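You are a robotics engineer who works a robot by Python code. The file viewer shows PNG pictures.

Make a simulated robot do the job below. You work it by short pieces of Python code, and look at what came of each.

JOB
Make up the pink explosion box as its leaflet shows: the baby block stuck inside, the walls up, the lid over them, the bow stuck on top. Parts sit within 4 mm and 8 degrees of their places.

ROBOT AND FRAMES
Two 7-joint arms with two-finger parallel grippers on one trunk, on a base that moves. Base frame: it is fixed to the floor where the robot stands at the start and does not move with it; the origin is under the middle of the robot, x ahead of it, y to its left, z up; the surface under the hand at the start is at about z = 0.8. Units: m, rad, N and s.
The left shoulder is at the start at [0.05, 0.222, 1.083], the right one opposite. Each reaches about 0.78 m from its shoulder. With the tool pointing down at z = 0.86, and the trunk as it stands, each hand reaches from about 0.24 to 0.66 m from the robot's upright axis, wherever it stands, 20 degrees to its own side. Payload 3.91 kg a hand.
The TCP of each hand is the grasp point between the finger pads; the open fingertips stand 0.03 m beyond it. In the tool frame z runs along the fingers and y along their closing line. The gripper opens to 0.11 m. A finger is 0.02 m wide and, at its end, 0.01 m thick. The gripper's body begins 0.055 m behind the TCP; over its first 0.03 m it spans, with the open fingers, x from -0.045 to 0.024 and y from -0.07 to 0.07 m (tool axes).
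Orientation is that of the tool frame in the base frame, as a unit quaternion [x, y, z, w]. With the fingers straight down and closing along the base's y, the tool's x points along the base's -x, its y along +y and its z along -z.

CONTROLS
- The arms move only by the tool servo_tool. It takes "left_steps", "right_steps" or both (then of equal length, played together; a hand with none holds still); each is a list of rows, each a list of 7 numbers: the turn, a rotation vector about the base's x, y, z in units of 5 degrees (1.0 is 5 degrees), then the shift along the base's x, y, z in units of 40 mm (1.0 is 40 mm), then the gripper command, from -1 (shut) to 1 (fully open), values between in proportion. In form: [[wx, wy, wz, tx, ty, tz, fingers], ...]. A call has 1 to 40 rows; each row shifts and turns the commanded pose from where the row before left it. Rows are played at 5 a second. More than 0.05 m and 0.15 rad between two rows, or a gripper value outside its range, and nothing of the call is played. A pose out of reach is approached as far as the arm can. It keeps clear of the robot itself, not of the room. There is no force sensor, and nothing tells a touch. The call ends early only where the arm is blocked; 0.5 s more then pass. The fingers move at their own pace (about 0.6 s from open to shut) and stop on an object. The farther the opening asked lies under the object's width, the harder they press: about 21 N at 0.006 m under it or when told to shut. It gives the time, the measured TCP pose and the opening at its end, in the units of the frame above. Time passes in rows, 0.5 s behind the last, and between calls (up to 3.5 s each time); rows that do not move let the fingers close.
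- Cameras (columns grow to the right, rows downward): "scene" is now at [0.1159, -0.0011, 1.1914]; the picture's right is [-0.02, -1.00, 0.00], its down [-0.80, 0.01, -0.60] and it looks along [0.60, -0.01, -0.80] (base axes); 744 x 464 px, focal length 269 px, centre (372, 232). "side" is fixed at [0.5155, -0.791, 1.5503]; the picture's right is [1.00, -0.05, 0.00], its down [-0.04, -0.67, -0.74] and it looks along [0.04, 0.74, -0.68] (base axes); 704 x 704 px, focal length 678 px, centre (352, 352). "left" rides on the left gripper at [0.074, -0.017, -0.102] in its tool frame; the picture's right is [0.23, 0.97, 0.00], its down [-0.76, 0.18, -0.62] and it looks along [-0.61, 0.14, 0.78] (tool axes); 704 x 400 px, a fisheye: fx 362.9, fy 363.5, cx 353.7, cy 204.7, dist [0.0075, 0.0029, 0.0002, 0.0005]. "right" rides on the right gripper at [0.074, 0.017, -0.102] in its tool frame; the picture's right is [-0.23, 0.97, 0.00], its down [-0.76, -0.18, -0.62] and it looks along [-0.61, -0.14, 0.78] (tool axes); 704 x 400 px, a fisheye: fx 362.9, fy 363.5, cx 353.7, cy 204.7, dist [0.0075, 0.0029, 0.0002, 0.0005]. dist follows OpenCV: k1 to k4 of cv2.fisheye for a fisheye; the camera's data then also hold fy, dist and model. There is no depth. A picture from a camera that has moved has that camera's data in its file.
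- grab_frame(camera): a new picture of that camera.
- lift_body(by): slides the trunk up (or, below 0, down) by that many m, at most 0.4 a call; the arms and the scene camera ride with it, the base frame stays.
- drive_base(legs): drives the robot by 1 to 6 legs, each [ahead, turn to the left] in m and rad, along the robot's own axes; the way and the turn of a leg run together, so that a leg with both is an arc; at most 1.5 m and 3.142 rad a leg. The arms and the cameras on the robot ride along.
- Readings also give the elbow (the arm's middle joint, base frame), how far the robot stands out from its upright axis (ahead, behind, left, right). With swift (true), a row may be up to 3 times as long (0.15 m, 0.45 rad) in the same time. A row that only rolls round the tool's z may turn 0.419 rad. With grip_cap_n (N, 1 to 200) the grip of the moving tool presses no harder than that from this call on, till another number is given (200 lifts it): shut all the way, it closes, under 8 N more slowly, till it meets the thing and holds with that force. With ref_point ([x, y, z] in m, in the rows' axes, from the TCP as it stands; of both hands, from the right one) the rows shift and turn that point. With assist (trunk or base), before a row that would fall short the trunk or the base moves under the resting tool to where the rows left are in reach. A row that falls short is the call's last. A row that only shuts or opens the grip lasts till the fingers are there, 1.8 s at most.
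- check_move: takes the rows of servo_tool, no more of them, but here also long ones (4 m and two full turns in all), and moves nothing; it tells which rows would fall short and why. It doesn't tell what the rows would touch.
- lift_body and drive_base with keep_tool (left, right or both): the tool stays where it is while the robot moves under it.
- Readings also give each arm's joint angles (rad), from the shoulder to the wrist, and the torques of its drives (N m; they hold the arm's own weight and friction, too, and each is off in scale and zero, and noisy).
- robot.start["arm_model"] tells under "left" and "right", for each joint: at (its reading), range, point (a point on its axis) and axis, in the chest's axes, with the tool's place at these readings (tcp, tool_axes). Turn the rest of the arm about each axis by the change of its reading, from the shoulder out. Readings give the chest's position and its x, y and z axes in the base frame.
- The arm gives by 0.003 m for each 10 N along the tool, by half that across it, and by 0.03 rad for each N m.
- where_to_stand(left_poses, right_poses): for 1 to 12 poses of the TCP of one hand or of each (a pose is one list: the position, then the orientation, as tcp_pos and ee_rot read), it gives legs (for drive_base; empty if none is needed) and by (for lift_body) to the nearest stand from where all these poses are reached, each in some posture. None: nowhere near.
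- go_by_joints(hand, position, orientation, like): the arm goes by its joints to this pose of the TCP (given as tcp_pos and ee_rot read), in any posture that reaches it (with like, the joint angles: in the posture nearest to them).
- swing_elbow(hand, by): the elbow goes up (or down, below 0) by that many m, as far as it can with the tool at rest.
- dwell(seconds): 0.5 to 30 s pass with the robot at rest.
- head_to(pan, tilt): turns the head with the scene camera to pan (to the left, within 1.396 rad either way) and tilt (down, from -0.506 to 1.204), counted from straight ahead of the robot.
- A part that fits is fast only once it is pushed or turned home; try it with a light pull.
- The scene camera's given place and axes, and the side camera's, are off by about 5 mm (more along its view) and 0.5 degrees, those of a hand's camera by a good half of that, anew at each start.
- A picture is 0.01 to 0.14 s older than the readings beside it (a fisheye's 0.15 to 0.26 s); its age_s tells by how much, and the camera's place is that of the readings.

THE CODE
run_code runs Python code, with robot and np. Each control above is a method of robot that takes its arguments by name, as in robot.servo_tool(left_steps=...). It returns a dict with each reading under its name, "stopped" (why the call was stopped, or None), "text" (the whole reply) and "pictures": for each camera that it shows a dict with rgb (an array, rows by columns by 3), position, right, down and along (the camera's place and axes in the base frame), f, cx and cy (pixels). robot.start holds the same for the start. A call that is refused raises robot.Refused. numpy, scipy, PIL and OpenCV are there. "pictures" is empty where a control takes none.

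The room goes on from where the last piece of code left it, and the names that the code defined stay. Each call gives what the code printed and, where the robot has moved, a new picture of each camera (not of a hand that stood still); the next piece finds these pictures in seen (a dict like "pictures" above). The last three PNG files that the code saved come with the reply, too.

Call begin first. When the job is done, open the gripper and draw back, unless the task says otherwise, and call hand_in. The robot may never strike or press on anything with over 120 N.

Request:
begin()

```text
The code runs in /workdir/runs/start0.
t: 0.0
left_tcp_pos: [0.4585, 0.0823, 1.1041]
left_ee_rot: [-0.001, 1.0, 0.0, 0.0]
left_finger_gap: 0.1099
left_joint angles: [2.037, 0.368, -1.553, 1.354, -1.176, 1.836, -2.098]
left_joint torques: [12.24, 0.42, 5.21, -3.38, 0.18, -0.11, 0.12]
left_elbow: [0.3028, 0.3117, 1.2109]
right_tcp_pos: [0.3519, -0.1986, 1.0789]
right_ee_rot: [0.0, 1.0, 0.0, 0.0]
right_finger_gap: 0.1099
right_joint angles: [1.805, 0.857, -1.183, 1.979, -1.175, 2.011, -1.901]
right_joint torques: [10.06, 1.11, 5.5, -2.41, -0.14, 0.07, -0.13]
right_elbow: [0.2533, -0.4363, 1.1409]
trunk travel left (down, up): [-0.325, 0.157]
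robot x, y, heading: [-0.0036, -0.001, -0.001]
stands out: [0.506, 0.293, 0.373, 0.503]
chest position: [0.0002, -0.0006, 1.0821]
chest axes: [[1.0, 0.0, 0.0], [0.0, 1.0, 0.0], [0.0, 0.0, 1.0]]
head pan, tilt: [-0.016, 0.932]
at 0 s; pictures: scene, right, left, side
```

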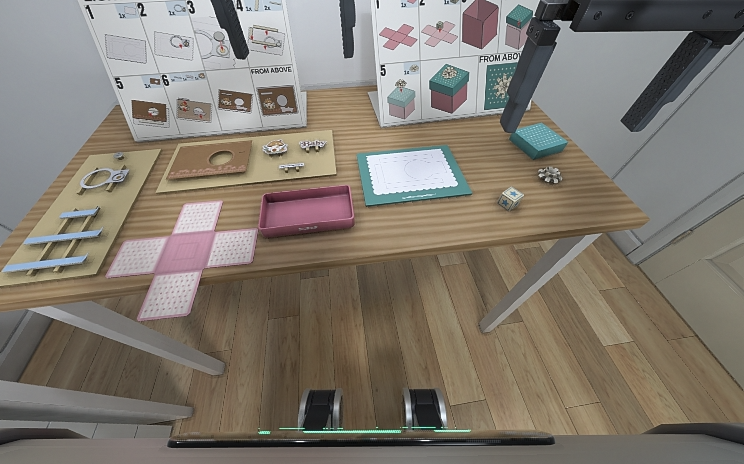

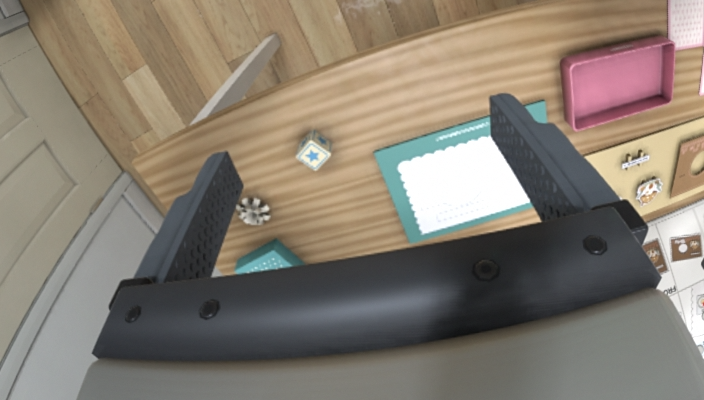

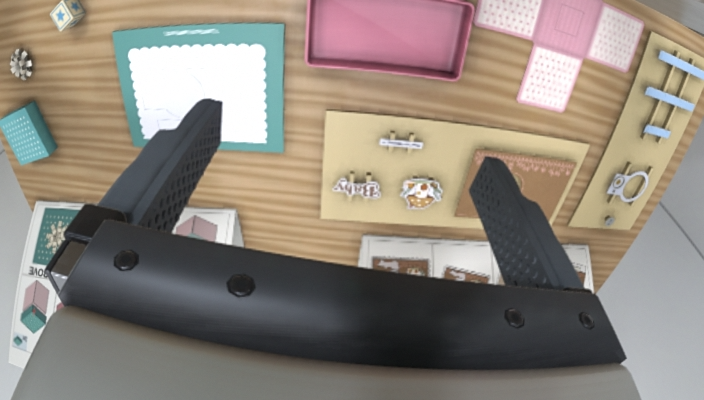

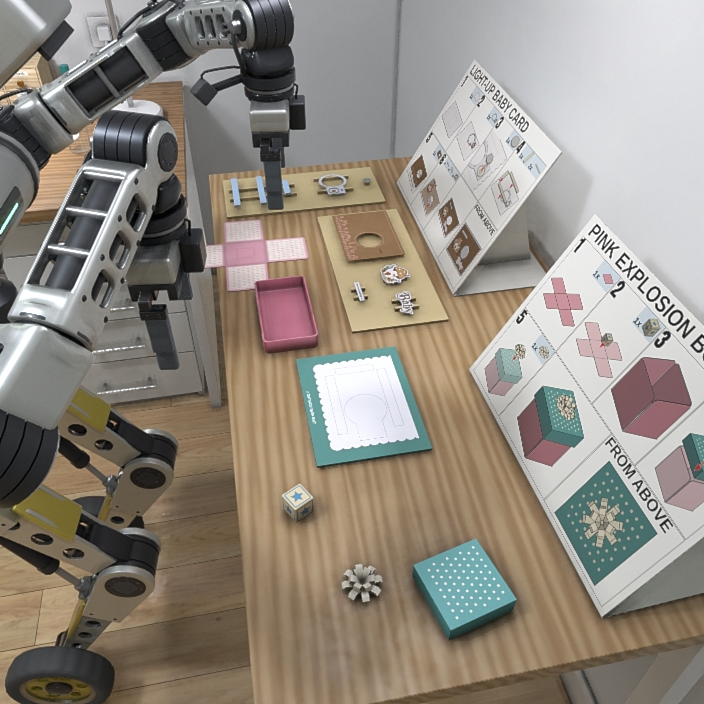

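```python
import numpy as np, cv2
from PIL import Image
st=robot.start
print(st.keys())
for k,v in st['pictures'].items():
    print(k,{a:(b if a!='rgb' else b.shape) for a,b in v.items()})
print(st['arm_model'])
def crop(p,box,s,name):
    im=Image.fromarray(p['rgb'] if isinstance(p,dict) else p).crop(box)
    im=im.resize((int(im.width*s),int(im.height*s)),Image.LANCZOS); im.save(name)
crop(st['pictures']['side'],(460,200,704,630),3,'a.png')
crop(st['pictures']['scene'],(360,0,580,230),4,'b.png')
crop(st['pictures']['scene'],(80,170,380,330),4,'c.png')
```

```text
dict_keys(['stopped', 'text', 't', 'left_tcp_pos', 'left_ee_rot', 'left_finger_gap', 'left_joint angles', 'left_joint torques', 'left_elbow', 'right_tcp_pos', 'right_ee_rot', 'right_finger_gap', 'right_joint angles', 'right_joint torques', 'right_elbow', 'trunk travel left (down, up)', 'robot x, y, heading', 'stands out', 'chest position', 'chest axes', 'head pan, tilt', 'pictures', 'arm_model'])
scene {'position': array([ 1.1590e-01, -1.1000e-03,  1.1914e+00]), 'right': array([-0.0155, -0.9999,  0.    ]), 'down': array([-0.8023,  0.0124, -0.5967]), 'along': array([ 0.5967, -0.0092, -0.8024]), 'f': 269.0, 'cx': 372.0, 'cy': 232.0, 'age_s': 0.028, 'rgb': (464, 744, 3)}
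right {'position': array([ 0.2788, -0.1801,  1.18  ]), 'right': array([0.2263, 0.9741, 0.0015]), 'down': array([ 0.7609, -0.1777,  0.6241]), 'along': array([ 0.6081, -0.1402, -0.7814]), 'f': 362.9, 'cx': 353.7, 'cy': 204.7, 'fy': 363.5, 'dist': array([0.0075, 0.0029, 0.0002, 0.0005]), 'model': 'fisheye', 'age_s': 0.258, 'rgb': (400, 704, 3)}
left {'position': array([0.3848, 0.0657, 1.2072]), 'right': array([-0.2296,  0.9733, -0.0013]), 'down': array([0.761 , 0.1803, 0.6233]), 'along': array([ 0.6067,  0.1422, -0.7821]), 'f': 362.9, 'cx': 353.7, 'cy': 204.7, 'fy': 363.5, 'dist': array([0.0075, 0.0029, 0.0002, 0.0005]), 'model': 'fisheye', 'age_s': 0.184, 'rgb': (400, 704, 3)}
side {'position': array([ 0.5155, -0.791 ,  1.5503]), 'right': array([ 0.9985, -0.0549,  0.    ]), 'down': array([-0.0371, -0.6743, -0.7376]), 'along': array([ 0.0405,  0.7365, -0.6753]), 'f': 678.0, 'cx': 352.0, 'cy': 352.0, 'age_s': 0.033, 'rgb': (704, 704, 3)}
{'left': {'at': [2.03662, 0.36844, -1.55369, 1.35438, -1.17618, 1.83626, -2.09736], 'range': [[-1.15192, 2.96706], [-0.40143, 2.56563], [-2.56563, 2.56563], [0.03491, 2.51327], [-2.86234, 2.86234], [-2.00713, 2.00713], [-3.00197, 3.00197]], 'point': [[0.05, 0.1578, 0.0], [0.05, 0.2222, 0.0], [0.1244, 0.2544, 0.0374], [0.3043, 0.3108, 0.1282], [0.364, 0.245, 0.1599], [0.4592, 0.0817, 0.2113], [0.4592, 0.0817, 0.1563]], 'axis': [[0.0, -1.0, 0.0], [-0.4491, 0.0, 0.8935], [-0.8335, -0.3602, -0.419], [0.4545, -0.0159, -0.8906], [-0.4858, 0.8336, -0.2628], [0.8639, 0.5036, 0.0003], [-0.0005, 0.0003, 1.0]], 'slides': [False, False, False, False, False, False, False], 'tcp': [0.4593, 0.0817, 0.0213], 'tool_axes': [[-1.0, -0.0012, -0.0005], [-0.0012, 1.0, -0.0003], [0.0005, -0.0003, -1.0]]}, 'right': {'at': [1.80537, 0.85731, -1.18403, 1.97851, -1.17408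, 2.00992, -1.90014], 'range': [[-1.15192, 2.96706], [-0.40143, 2.56563], [-2.56563, 2.56563], [0.03491, 2.51327], [-2.86234, 2.86234], [-2.00713, 2.00713], [-3.00197, 3.00197]], 'point': [[0.05, -0.1578, 0.0], [0.05, -0.2222, 0.0], [0.1068, -0.2897, 0.0136], [0.2513, -0.4351, 0.0559], [0.2946, -0.3653, 0.1021], [0.3519, -0.1976, 0.1855], [0.3519, -0.1976, 0.1305]], 'axis': [[0.0, -1.0, 0.0], [0.2325, 0.0, -0.9726], [0.6365, -0.7561, 0.1521], [-0.4927, -0.2468, 0.8345], [0.2924, 0.8562, 0.4258], [-0.9463, 0.3232, 0.0], [0.0003, 0.0007, -1.0]], 'slides': [False, False, False, False, False, False, False], 'tcp': [0.3519, -0.1975, -0.0045], 'tool_axes': [[-1.0, -0.0002, -0.0003], [-0.0002, 1.0, 0.0007], [0.0003, 0.0007, -1.0]]}}
at 0 s; pictures: a.png, b.png, c.png
```

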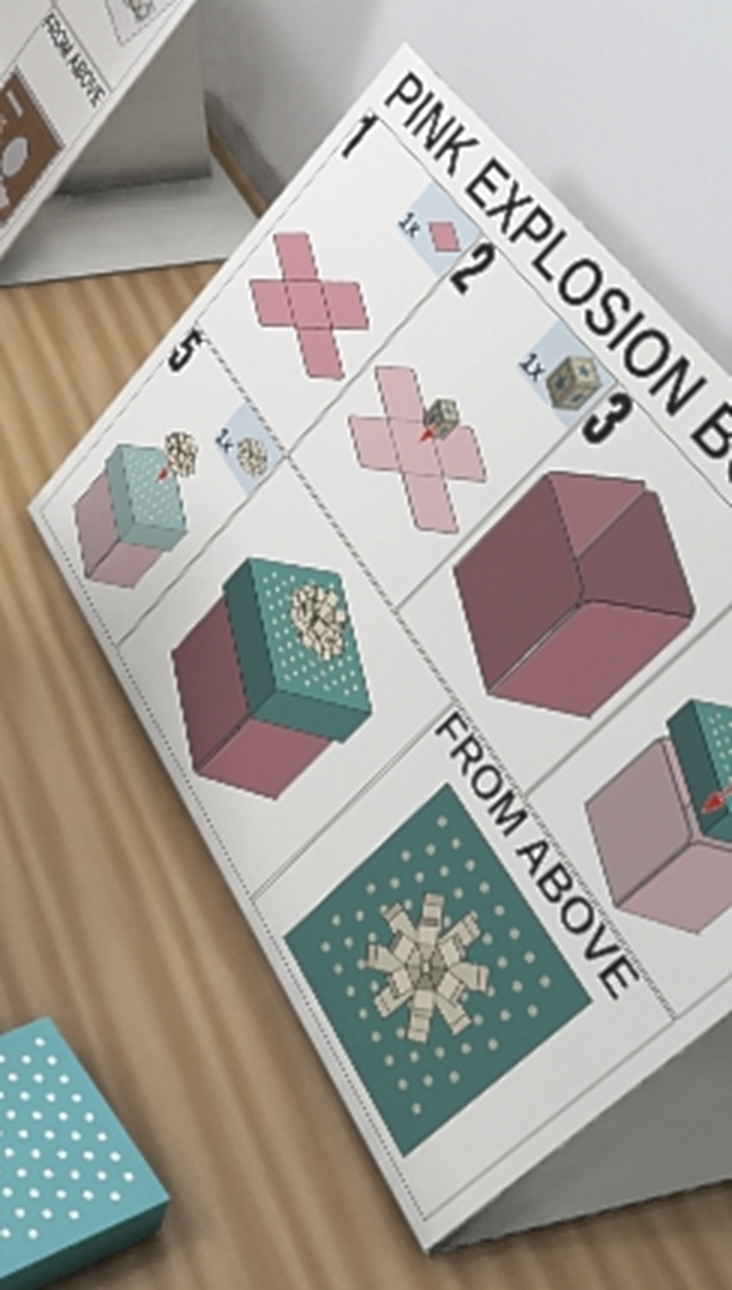

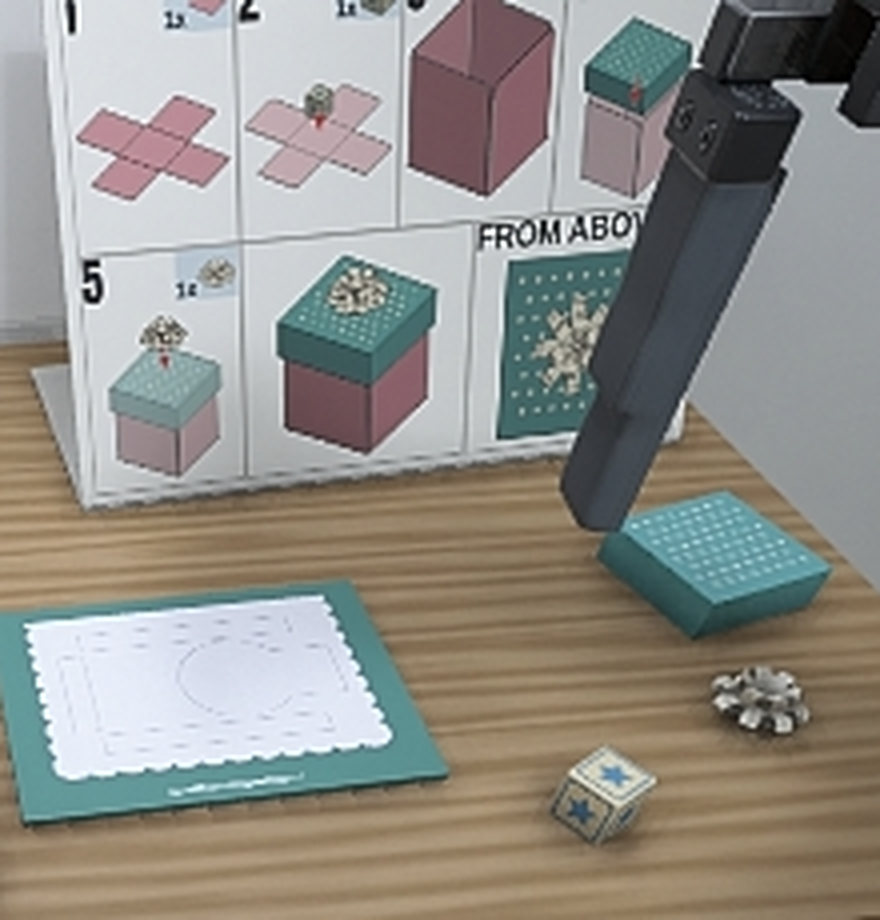

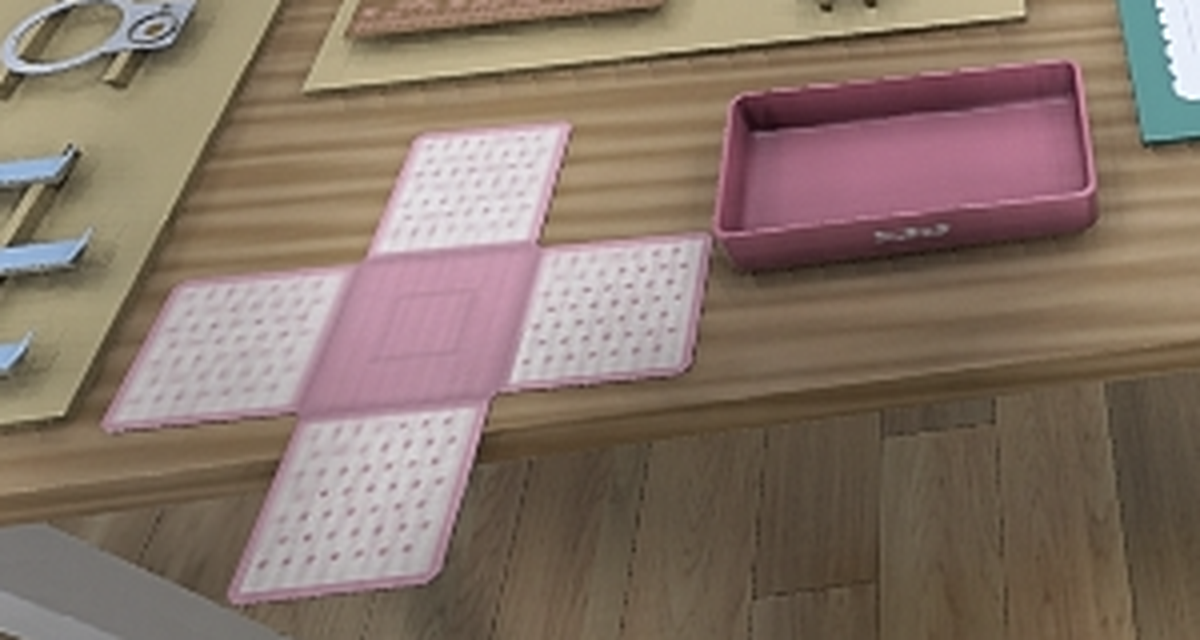

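```python
from scipy.spatial.transform import Rotation as Rot
def ray(p,u,v):
    if p.get('model')=='fisheye':
        K=np.array([[p['f'],0,p['cx']],[0,p['fy'],p['cy']],[0,0,1]])
        x=(u-p['cx'])/p['f']; y=(v-p['cy'])/p['fy']; td=np.hypot(x,y); k=p['dist']; th=td
        for _ in range(20): th=td/(1+k[0]*th**2+k[1]*th**4+k[2]*th**6+k[3]*th**8)
        s=np.sin(th)/max(td,1e-9)
        d=p['right']*x*s+p['down']*y*s+p['along']*np.cos(th)
    else:
        d=p['right']*(u-p['cx'])/p['f']+p['down']*(v-p['cy'])/p['f']+p['along']
    return np.array(p['position']),d/np.linalg.norm(d)
def onz(p,u,v,z):
    o,d=ray(p,u,v); return o+d*(z-o[2])/d[2]
def proj(p,X):
    X=np.asarray(X,float); D=X-np.array(p['position'])
    x=D@p['right'];y=D@p['down'];z=D@p['along']
    if p.get('model')=='fisheye':
        r=np.hypot(x,y); th=np.arctan2(r,z); k=p['dist']
        td=th*(1+k[0]*th**2+k[1]*th**4+k[2]*th**6+k[3]*th**8)
        s=td/np.maximum(r,1e-9)
        return np.stack([p['cx']+p['f']*x*s,p['cy']+p['fy']*y*s],-1)
    return np.stack([p['cx']+p['f']*x/z,p['cy']+p['f']*y/z],-1)
def tri(obs):
    A=np.zeros((3,3));b=np.zeros(3);R=[]
    for p,u,v in obs:
        o,d=ray(p,u,v);M=np.eye(3)-np.outer(d,d);A+=M;b+=M@o;R.append((o,M))
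    X=np.linalg.solve(A,b)
    return X,[float(np.linalg.norm(M@(X-o))) for o,M in R]
np.set_printoptions(precision=4,suppress=True)
P=st['pictures']
for n,a,b in [('block top',(511,193),(297,495)),('lid c',(539,136),(464,585)),('mat c1',(366,205),(297,357)),('mat c2',(472,194),(317,466)),('box near-right wall',(252,262),(228,291))]:
    print(n,tri([(P['scene'],*a),(P['side'],*b)]))
r=robot.head_to(pan=-0.35,tilt=0.45)
print(r['text'])
g=robot.grab_frame(camera='scene'); print(g.keys())
crop(g['pictures']['scene'],(230,60,560,350),4,'a.png')
```

```text
block top (array([ 0.4738, -0.2696,  0.8273]), [0.000530453278254889, 0.0005304532782549131])
lid c (array([ 0.667 , -0.4012,  0.8196]), [0.00016614206185744626, 0.0001661420618575092])
mat c1 (array([0.4691, 0.0069, 0.8086]), [0.003417355697657544, 0.003417355697657511])
mat c2 (array([ 0.4982, -0.2074,  0.8033]), [0.0015429952007926908, 0.00154299520079266])
box near-right wall (array([0.3453, 0.1945, 0.8056]), [0.0012053675834217906, 0.0012053675834216074])
t: 1.3
left_tcp_pos: [0.4585, 0.0823, 1.1041]
left_ee_rot: [-0.001, 1.0, 0.0, 0.0]
left_finger_gap: 0.1099
left_joint angles: [2.037, 0.368, -1.553, 1.354, -1.176, 1.836, -2.098]
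left_joint torques: [12.33, 0.62, 5.18, -3.33, 0.18, -0.12, 0.17]
left_elbow: [0.3028, 0.3117, 1.2109]
right_tcp_pos: [0.3519, -0.1986, 1.0789]
right_ee_rot: [0.0, 1.0, 0.0, 0.0]
right_finger_gap: 0.1099
right_joint angles: [1.805, 0.857, -1.183, 1.979, -1.175, 2.011, -1.901]
right_joint torques: [10.18, 1.25, 5.14, -2.13, -0.19, 0.07, -0.16]
right_elbow: [0.2533, -0.4363, 1.1409]
trunk travel left (down, up): [-0.325, 0.157]
robot x, y, heading: [-0.0036, -0.001, -0.001]
stands out: [0.506, 0.293, 0.373, 0.503]
chest position: [0.0002, -0.0006, 1.0821]
chest axes: [[1.0, 0.0, 0.0], [0.0, 1.0, 0.0], [0.0, 0.0, 1.0]]
head pan, tilt: [-0.349, 0.452]
dict_keys(['stopped', 'text', 'taken', 'pictures'])
at 1 s; pictures: scene, side, a.png
```

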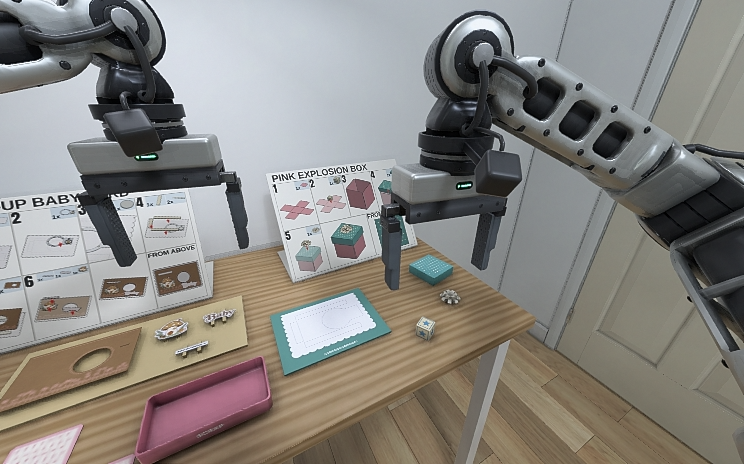

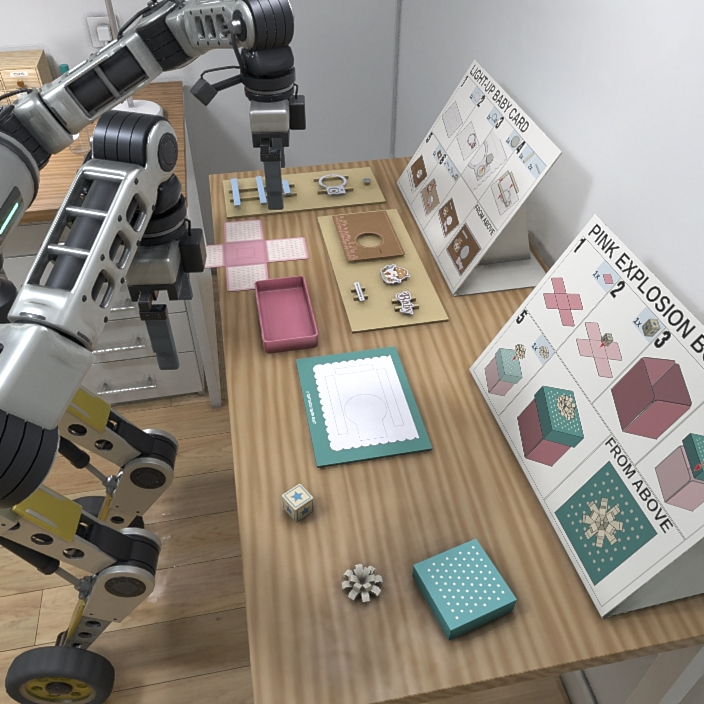

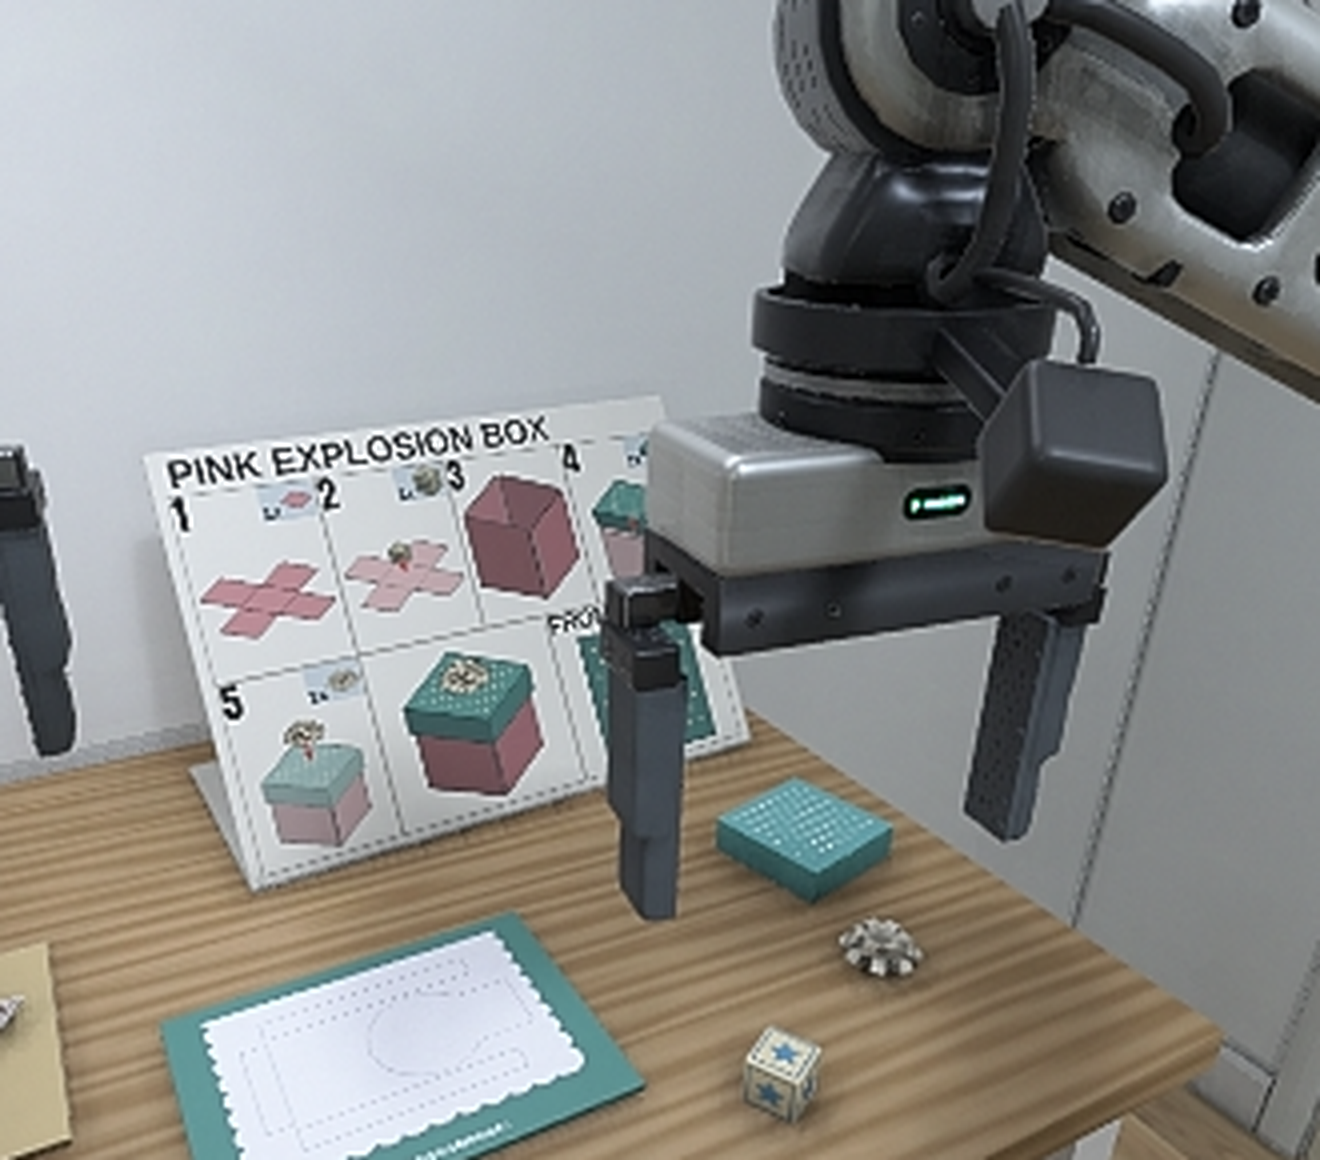

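```python
r=robot.head_to(pan=0.8,tilt=0.9)
g1=robot.grab_frame(camera='scene')['pictures']['scene']
Image.fromarray(g1['rgb']).resize((1488,928),Image.LANCZOS).save('a.png')
r=robot.head_to(pan=1.39,tilt=0.8)
g2=robot.grab_frame(camera='scene')['pictures']['scene']
Image.fromarray(g2['rgb']).save('b.png')
crop(P['side'],(180,190,340,320),7,'c.png')
print({k:v for k,v in g1.items() if k!='rgb'})
```

```text
{'position': array([0.0941, 0.0557, 1.1936]), 'right': array([ 0.7171, -0.697 ,  0.    ]), 'down': array([-0.5469, -0.5627, -0.6199]), 'along': array([ 0.4321,  0.4445, -0.7847]), 'f': 269.0, 'cx': 372.0, 'cy': 232.0, 'age_s': 0.042}
at 4 s; pictures: scene, side, a.png, b.png, c.png
```

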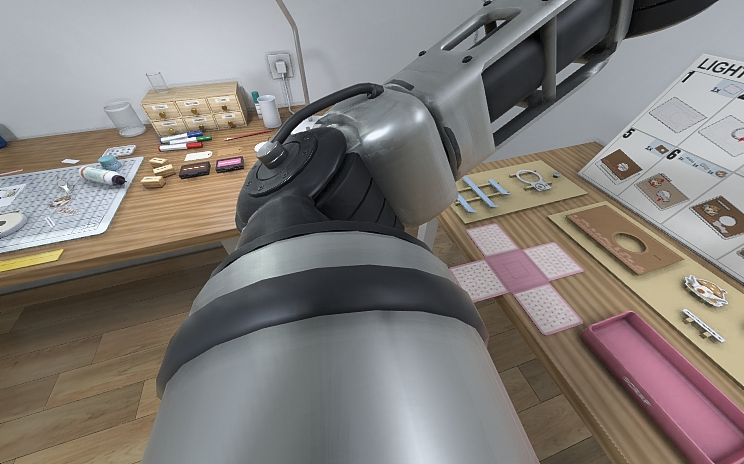

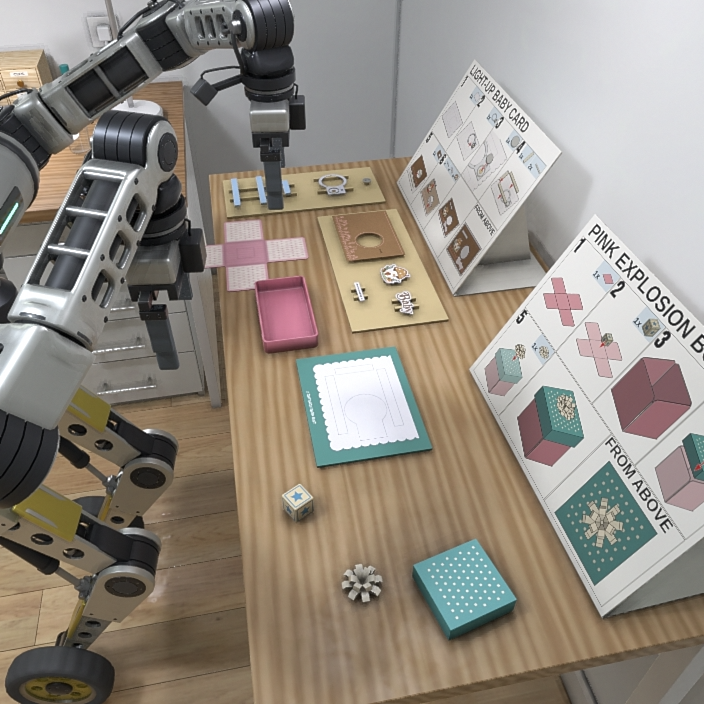

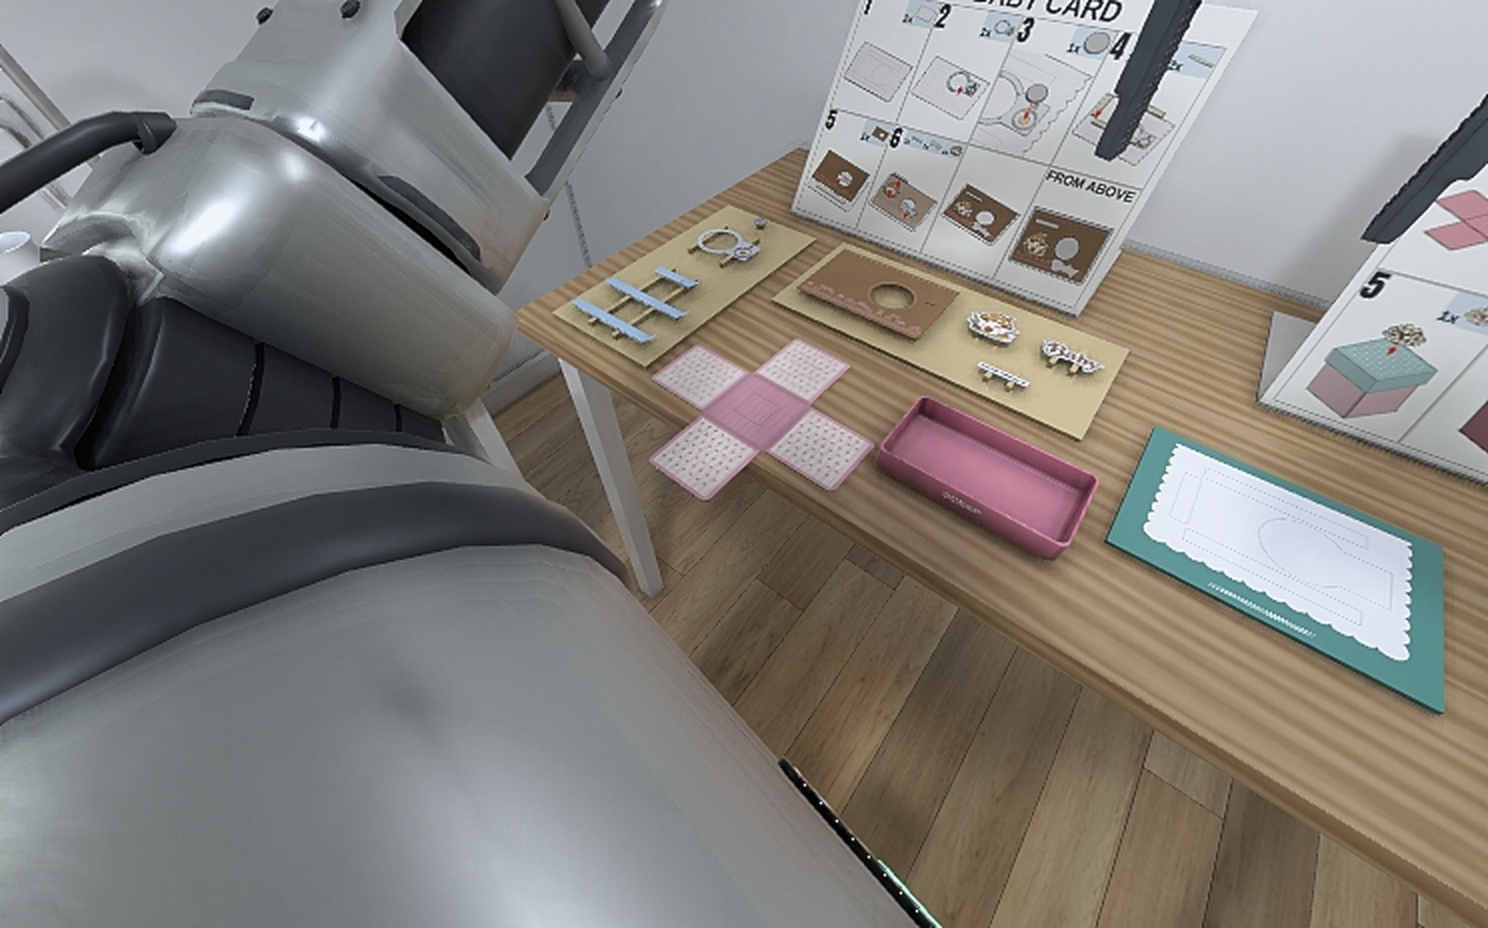

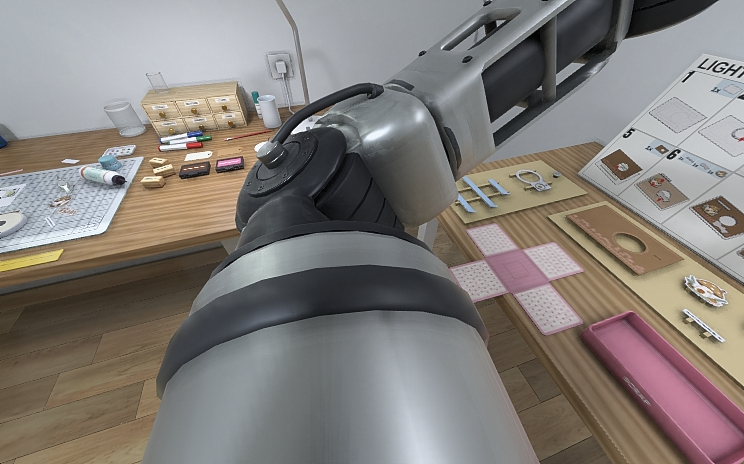

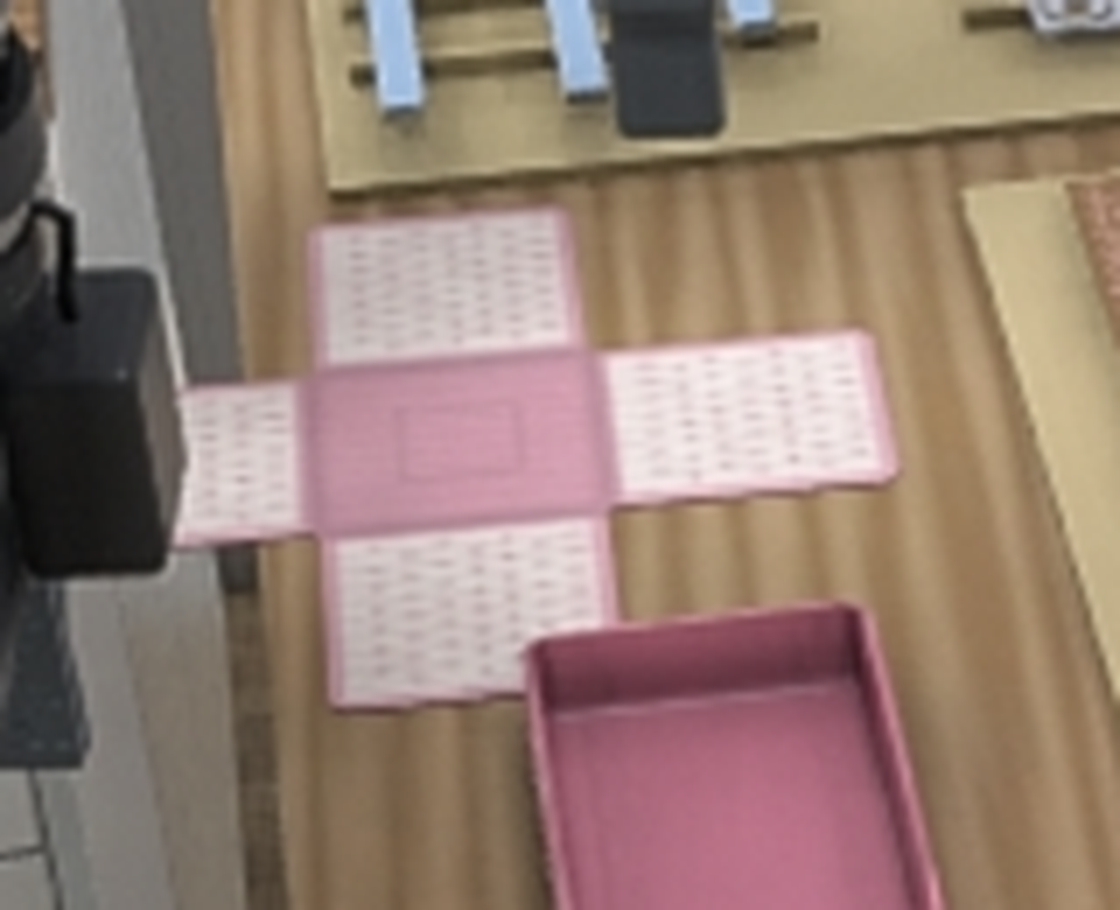

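```python
S=P['scene']
def cpt(x,y): return (80+x/4-0.375,170+y/4-0.375)
pts={'b_fl':(358,265),'b_fr':(540,243),'b_nr':(497,392),'b_nl':(298,415),'far_l':(414,133),'far_r':(572,122),'right_f':(712,233),'right_n':(690,373),'near_r':(438,582),'near_l':(228,603),'left_n':(102,432),'left_f':(178,283)}
def spt(x,y): return (180+x/7-0.43,190+y/7-0.43)
sp={'b_fl':(597,350),'b_fr':(614,510),'b_nr':(318,535),'b_nl':(305,378),'far_l':(873,328),'far_r':(903,478),'right_n':(333,712),'left_n':(308,227),'left_f':(570,205)}
def apt(x,y): return (x/2-0.25,y/2-0.25)
ap={'b_fl':(752,373),'b_fr':(808,406),'b_nr':(764,452),'b_nl':(703,414),'far_l':(797,338),'far_r':(851,367),'right_f':(876,443),'right_n':(833,492),'near_r':(708,502),'near_l':(649,461),'left_n':(650,378),'left_f':(701,343)}
for k in pts:
    obs=[(S,*cpt(*pts[k])),(g1,*apt(*ap[k]))]
    if k in sp: obs.append((P['side'],*spt(*sp[k])))
    print(k,onz(S,*cpt(*pts[k]),0.802),tri(obs))
for n,uv in [('edge1',(0,302)),('edge2',(330,258)),('edge3',(649,219)),('tray nl',(259,229)),('tray fl',(263,194))]:
    print(n,onz(S,*uv,0.80))
state={}
def upd(r):
    for k,v in r.items():
        if k not in('pictures',): state[k]=v
    return r
upd(st)
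G={'left':1.0,'right':1.0}
def pose(h): return np.array(state[h+'_tcp_pos']),Rot.from_quat(state[h+'_ee_rot'])
def gcmd(w): return float(np.clip(w/0.11*2-1,-1,1))
def mkrows(p0,R0,p1,R1,g0,g1,step,rstep,n=None):
    dp=np.asarray(p1)-p0; w=(R1*R0.inv()).as_rotvec()
    if n is None: n=max(1,int(np.ceil(max(np.linalg.norm(dp)/step,np.linalg.norm(w)/rstep))))
    return [list(w/n/np.radians(5))+list(dp/n/0.04)+[float(g0+(g1-g0)*(i+1)/n)] for i in range(n)]
def show(h):
    p,R=pose(h); print(h,'p',p,'z',R.as_matrix()[:,2],'y',R.as_matrix()[:,1],'gap',state[h+'_finger_gap'],'stop',state.get('stopped'))
def play(h,rows,**kw):
    r=None
    for i in range(0,len(rows),40):
        r=upd(robot.servo_tool(**{h+'_steps':rows[i:i+40]},**kw))
        if r['stopped']: print('STOPPED',r['stopped']);break
    return r
def move(h,p=None,R=None,g=None,step=0.03,rstep=0.12,hold=0,quiet=False,**kw):
    p0,R0=pose(h)
    p=p0 if p is None else np.array(p,float); R=R0 if R is None else R
    g=G[h] if g is None else g
    rows=mkrows(p0,R0,p,R,g,g,step,rstep)+[[0]*6+[g]]*hold
    G[h]=g
    r=play(h,rows,**kw)
    if not quiet: show(h)
    return r
def check(h,p,R):
    p0,R0=pose(h)
    r=robot.check_move(**{h+'_steps':mkrows(p0,R0,p,R,G[h],G[h],0.05,0.15)[:40]}); print(r['text'])
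    return r
RD=Rot.from_quat([0,1,0,0])
def down(yaw,pitch=0,roll=0): # deg; pitch>0 tips the fingers forward (+x after yaw)
    return Rot.from_euler('z',yaw,degrees=True)*Rot.from_euler('y',-pitch,degrees=True)*Rot.from_euler('x',roll,degrees=True)*RD
def grab(c): return robot.grab_frame(camera=c)['pictures'][c]
upd(robot.head_to(pan=0.35,tilt=0.95))
check('left',[0.37,0.31,0.93],down(10))
```

```text
b_fl [0.4025 0.3567 0.802 ] (array([0.4042, 0.3614, 0.8017]), [0.003248686857457744, 0.0013600345515364903, 0.003230329698353944])
b_fr [0.4136 0.2795 0.802 ] (array([0.4125, 0.2848, 0.8012]), [0.004745882766678987, 0.004014347426559561, 0.0019216303077022872])
b_nr [0.3369 0.2716 0.802 ] (array([0.3337, 0.2723, 0.8053]), [0.0030455265464615186, 0.002625668973495829, 0.0015305110760950797])
b_nl [0.3275 0.3484 0.802 ] (array([0.3242, 0.348 , 0.8062]), [0.003022713705156087, 0.0024076482068019554, 0.0012759981575309178])
far_l [0.4824 0.3639 0.802 ] (array([0.4828, 0.3673, 0.8024]), [0.0029131144800289776, 0.001996790155426784, 0.0031830320527813484])
far_r [0.4886 0.2887 0.802 ] (array([0.4905, 0.2939, 0.8007]), [0.003551145924979255, 0.0025437967985814545, 0.003495723861425964])
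right_f [0.4181 0.203  0.802 ] (array([0.4458, 0.2215, 0.7676]), [0.0008339201894236139, 0.0008339201894235025])
right_n [0.3446 0.1947 0.802 ] (array([0.3439, 0.1972, 0.8034]), [0.0029298488547147426, 0.002373426475103178, 0.000707389090067546])
near_r [0.2577 0.265  0.802 ] (array([0.2688, 0.2851, 0.7732]), [0.0006374183732667987, 0.000637418373266762])
near_l [0.2511 0.3381 0.802 ] (array([0.263 , 0.3686, 0.7667]), [0.00032013458581570136, 0.0003201345858156779])
left_n [0.321  0.4233 0.802 ] (array([0.3184, 0.4245, 0.8067]), [0.004571730781361998, 0.002903262576881847, 0.0026021497835902203])
left_f [0.3938 0.4317 0.802 ] (array([0.3939, 0.4331, 0.8056]), [0.0036071750889491586, 0.000598022305625707, 0.0033495214527952313])
edge1 [0.2832 0.5616 0.8   ]
edge2 [0.3533 0.0663 0.8   ]
edge3 [ 0.4294 -0.527   0.8   ]
tray nl [0.417  0.2009 0.8   ]
tray fl [0.5063 0.2138 0.8   ]
every row is in reach
at 6 s; pictures: scene, side
```

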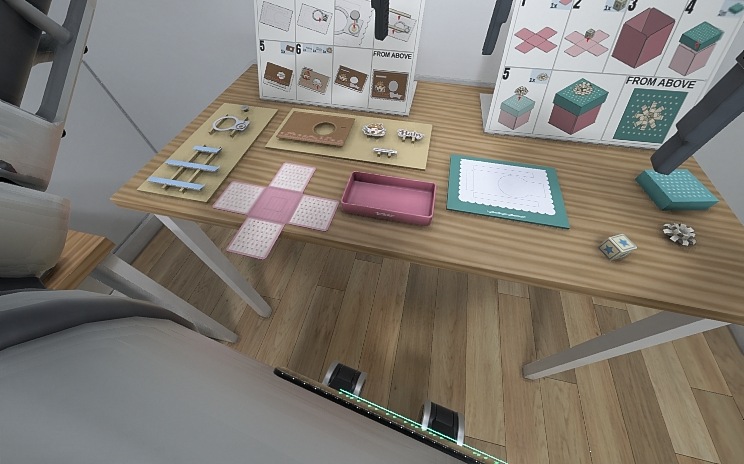

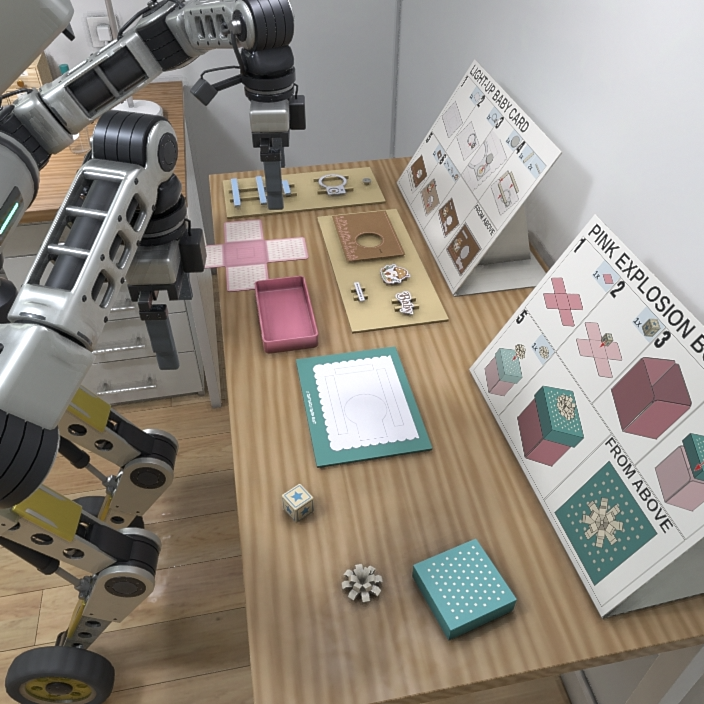

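```python
move('left',[0.40,0.31,1.0],down(7))
move('left',[0.40,0.31,0.92],down(7),hold=2)
L1=grab('left')
Image.fromarray(L1['rgb']).resize((1408,800),Image.LANCZOS).save('a.png')
move('right',[0.50,-0.28,0.98],down(0))
move('right',[0.50,-0.28,0.90],down(0),hold=2)
R1=grab('right')
Image.fromarray(R1['rgb']).resize((1408,800),Image.LANCZOS).save('b.png')
print(state['text'])
```

```text
left p [0.4001 0.309  0.9983] z [ 0.0041 -0.0017 -1.    ] y [-0.1238  0.9923 -0.0022] gap 0.1099 stop None
left p [0.4003 0.3121 0.922 ] z [ 0.  0. -1.] y [-0.1198  0.9928  0.    ] gap 0.1099 stop None
right p [ 0.5004 -0.2783  0.9798] z [-0.002  0.002 -1.   ] y [-0.002  1.     0.002] gap 0.1099 stop None
right p [ 0.4994 -0.2803  0.8989] z [ 0.  0. -1.] y [0. 1. 0.] gap 0.1099 stop None
t: 12.4
left_tcp_pos: [0.3998, 0.3114, 0.9211]
left_ee_rot: [-0.06, 0.998, 0.0, 0.0]
left_finger_gap: 0.1099
left_joint angles: [1.847, 1.19, -1.806, 1.946, -1.468, 1.553, -2.276]
left_joint torques: [8.2, -1.78, 5.73, -2.29, 0.2, -0.13, 0.14]
left_elbow: [0.176, 0.4894, 1.1158]
right_tcp_pos: [0.4994, -0.2803, 0.8989]
right_ee_rot: [0.0, 1.0, 0.0, 0.0]
right_finger_gap: 0.1099
right_joint angles: [1.621, 0.869, -1.628, 1.515, -1.536, 1.555, -2.498]
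right_joint torques: [13.41, 2.3, 6.7, -0.72, -0.11, 0.07, -0.09]
right_elbow: [0.2582, -0.4371, 1.0898]
right joints allow a turn about the tool's z of: [5.411, -0.349]
trunk travel left (down, up): [-0.325, 0.157]
robot x, y, heading: [-0.0036, -0.001, -0.001]
stands out: [0.547, 0.293, 0.557, 0.5]
chest position: [0.0007, 0.0002, 1.0844]
chest axes: [[1.0, 0.0, 0.0001], [0.0, 1.0, 0.0], [-0.0001, 0.0, 1.0]]
head pan, tilt: [0.351, 0.951]
at 12 s; pictures: scene, right, left, side, a.png, b.png
```

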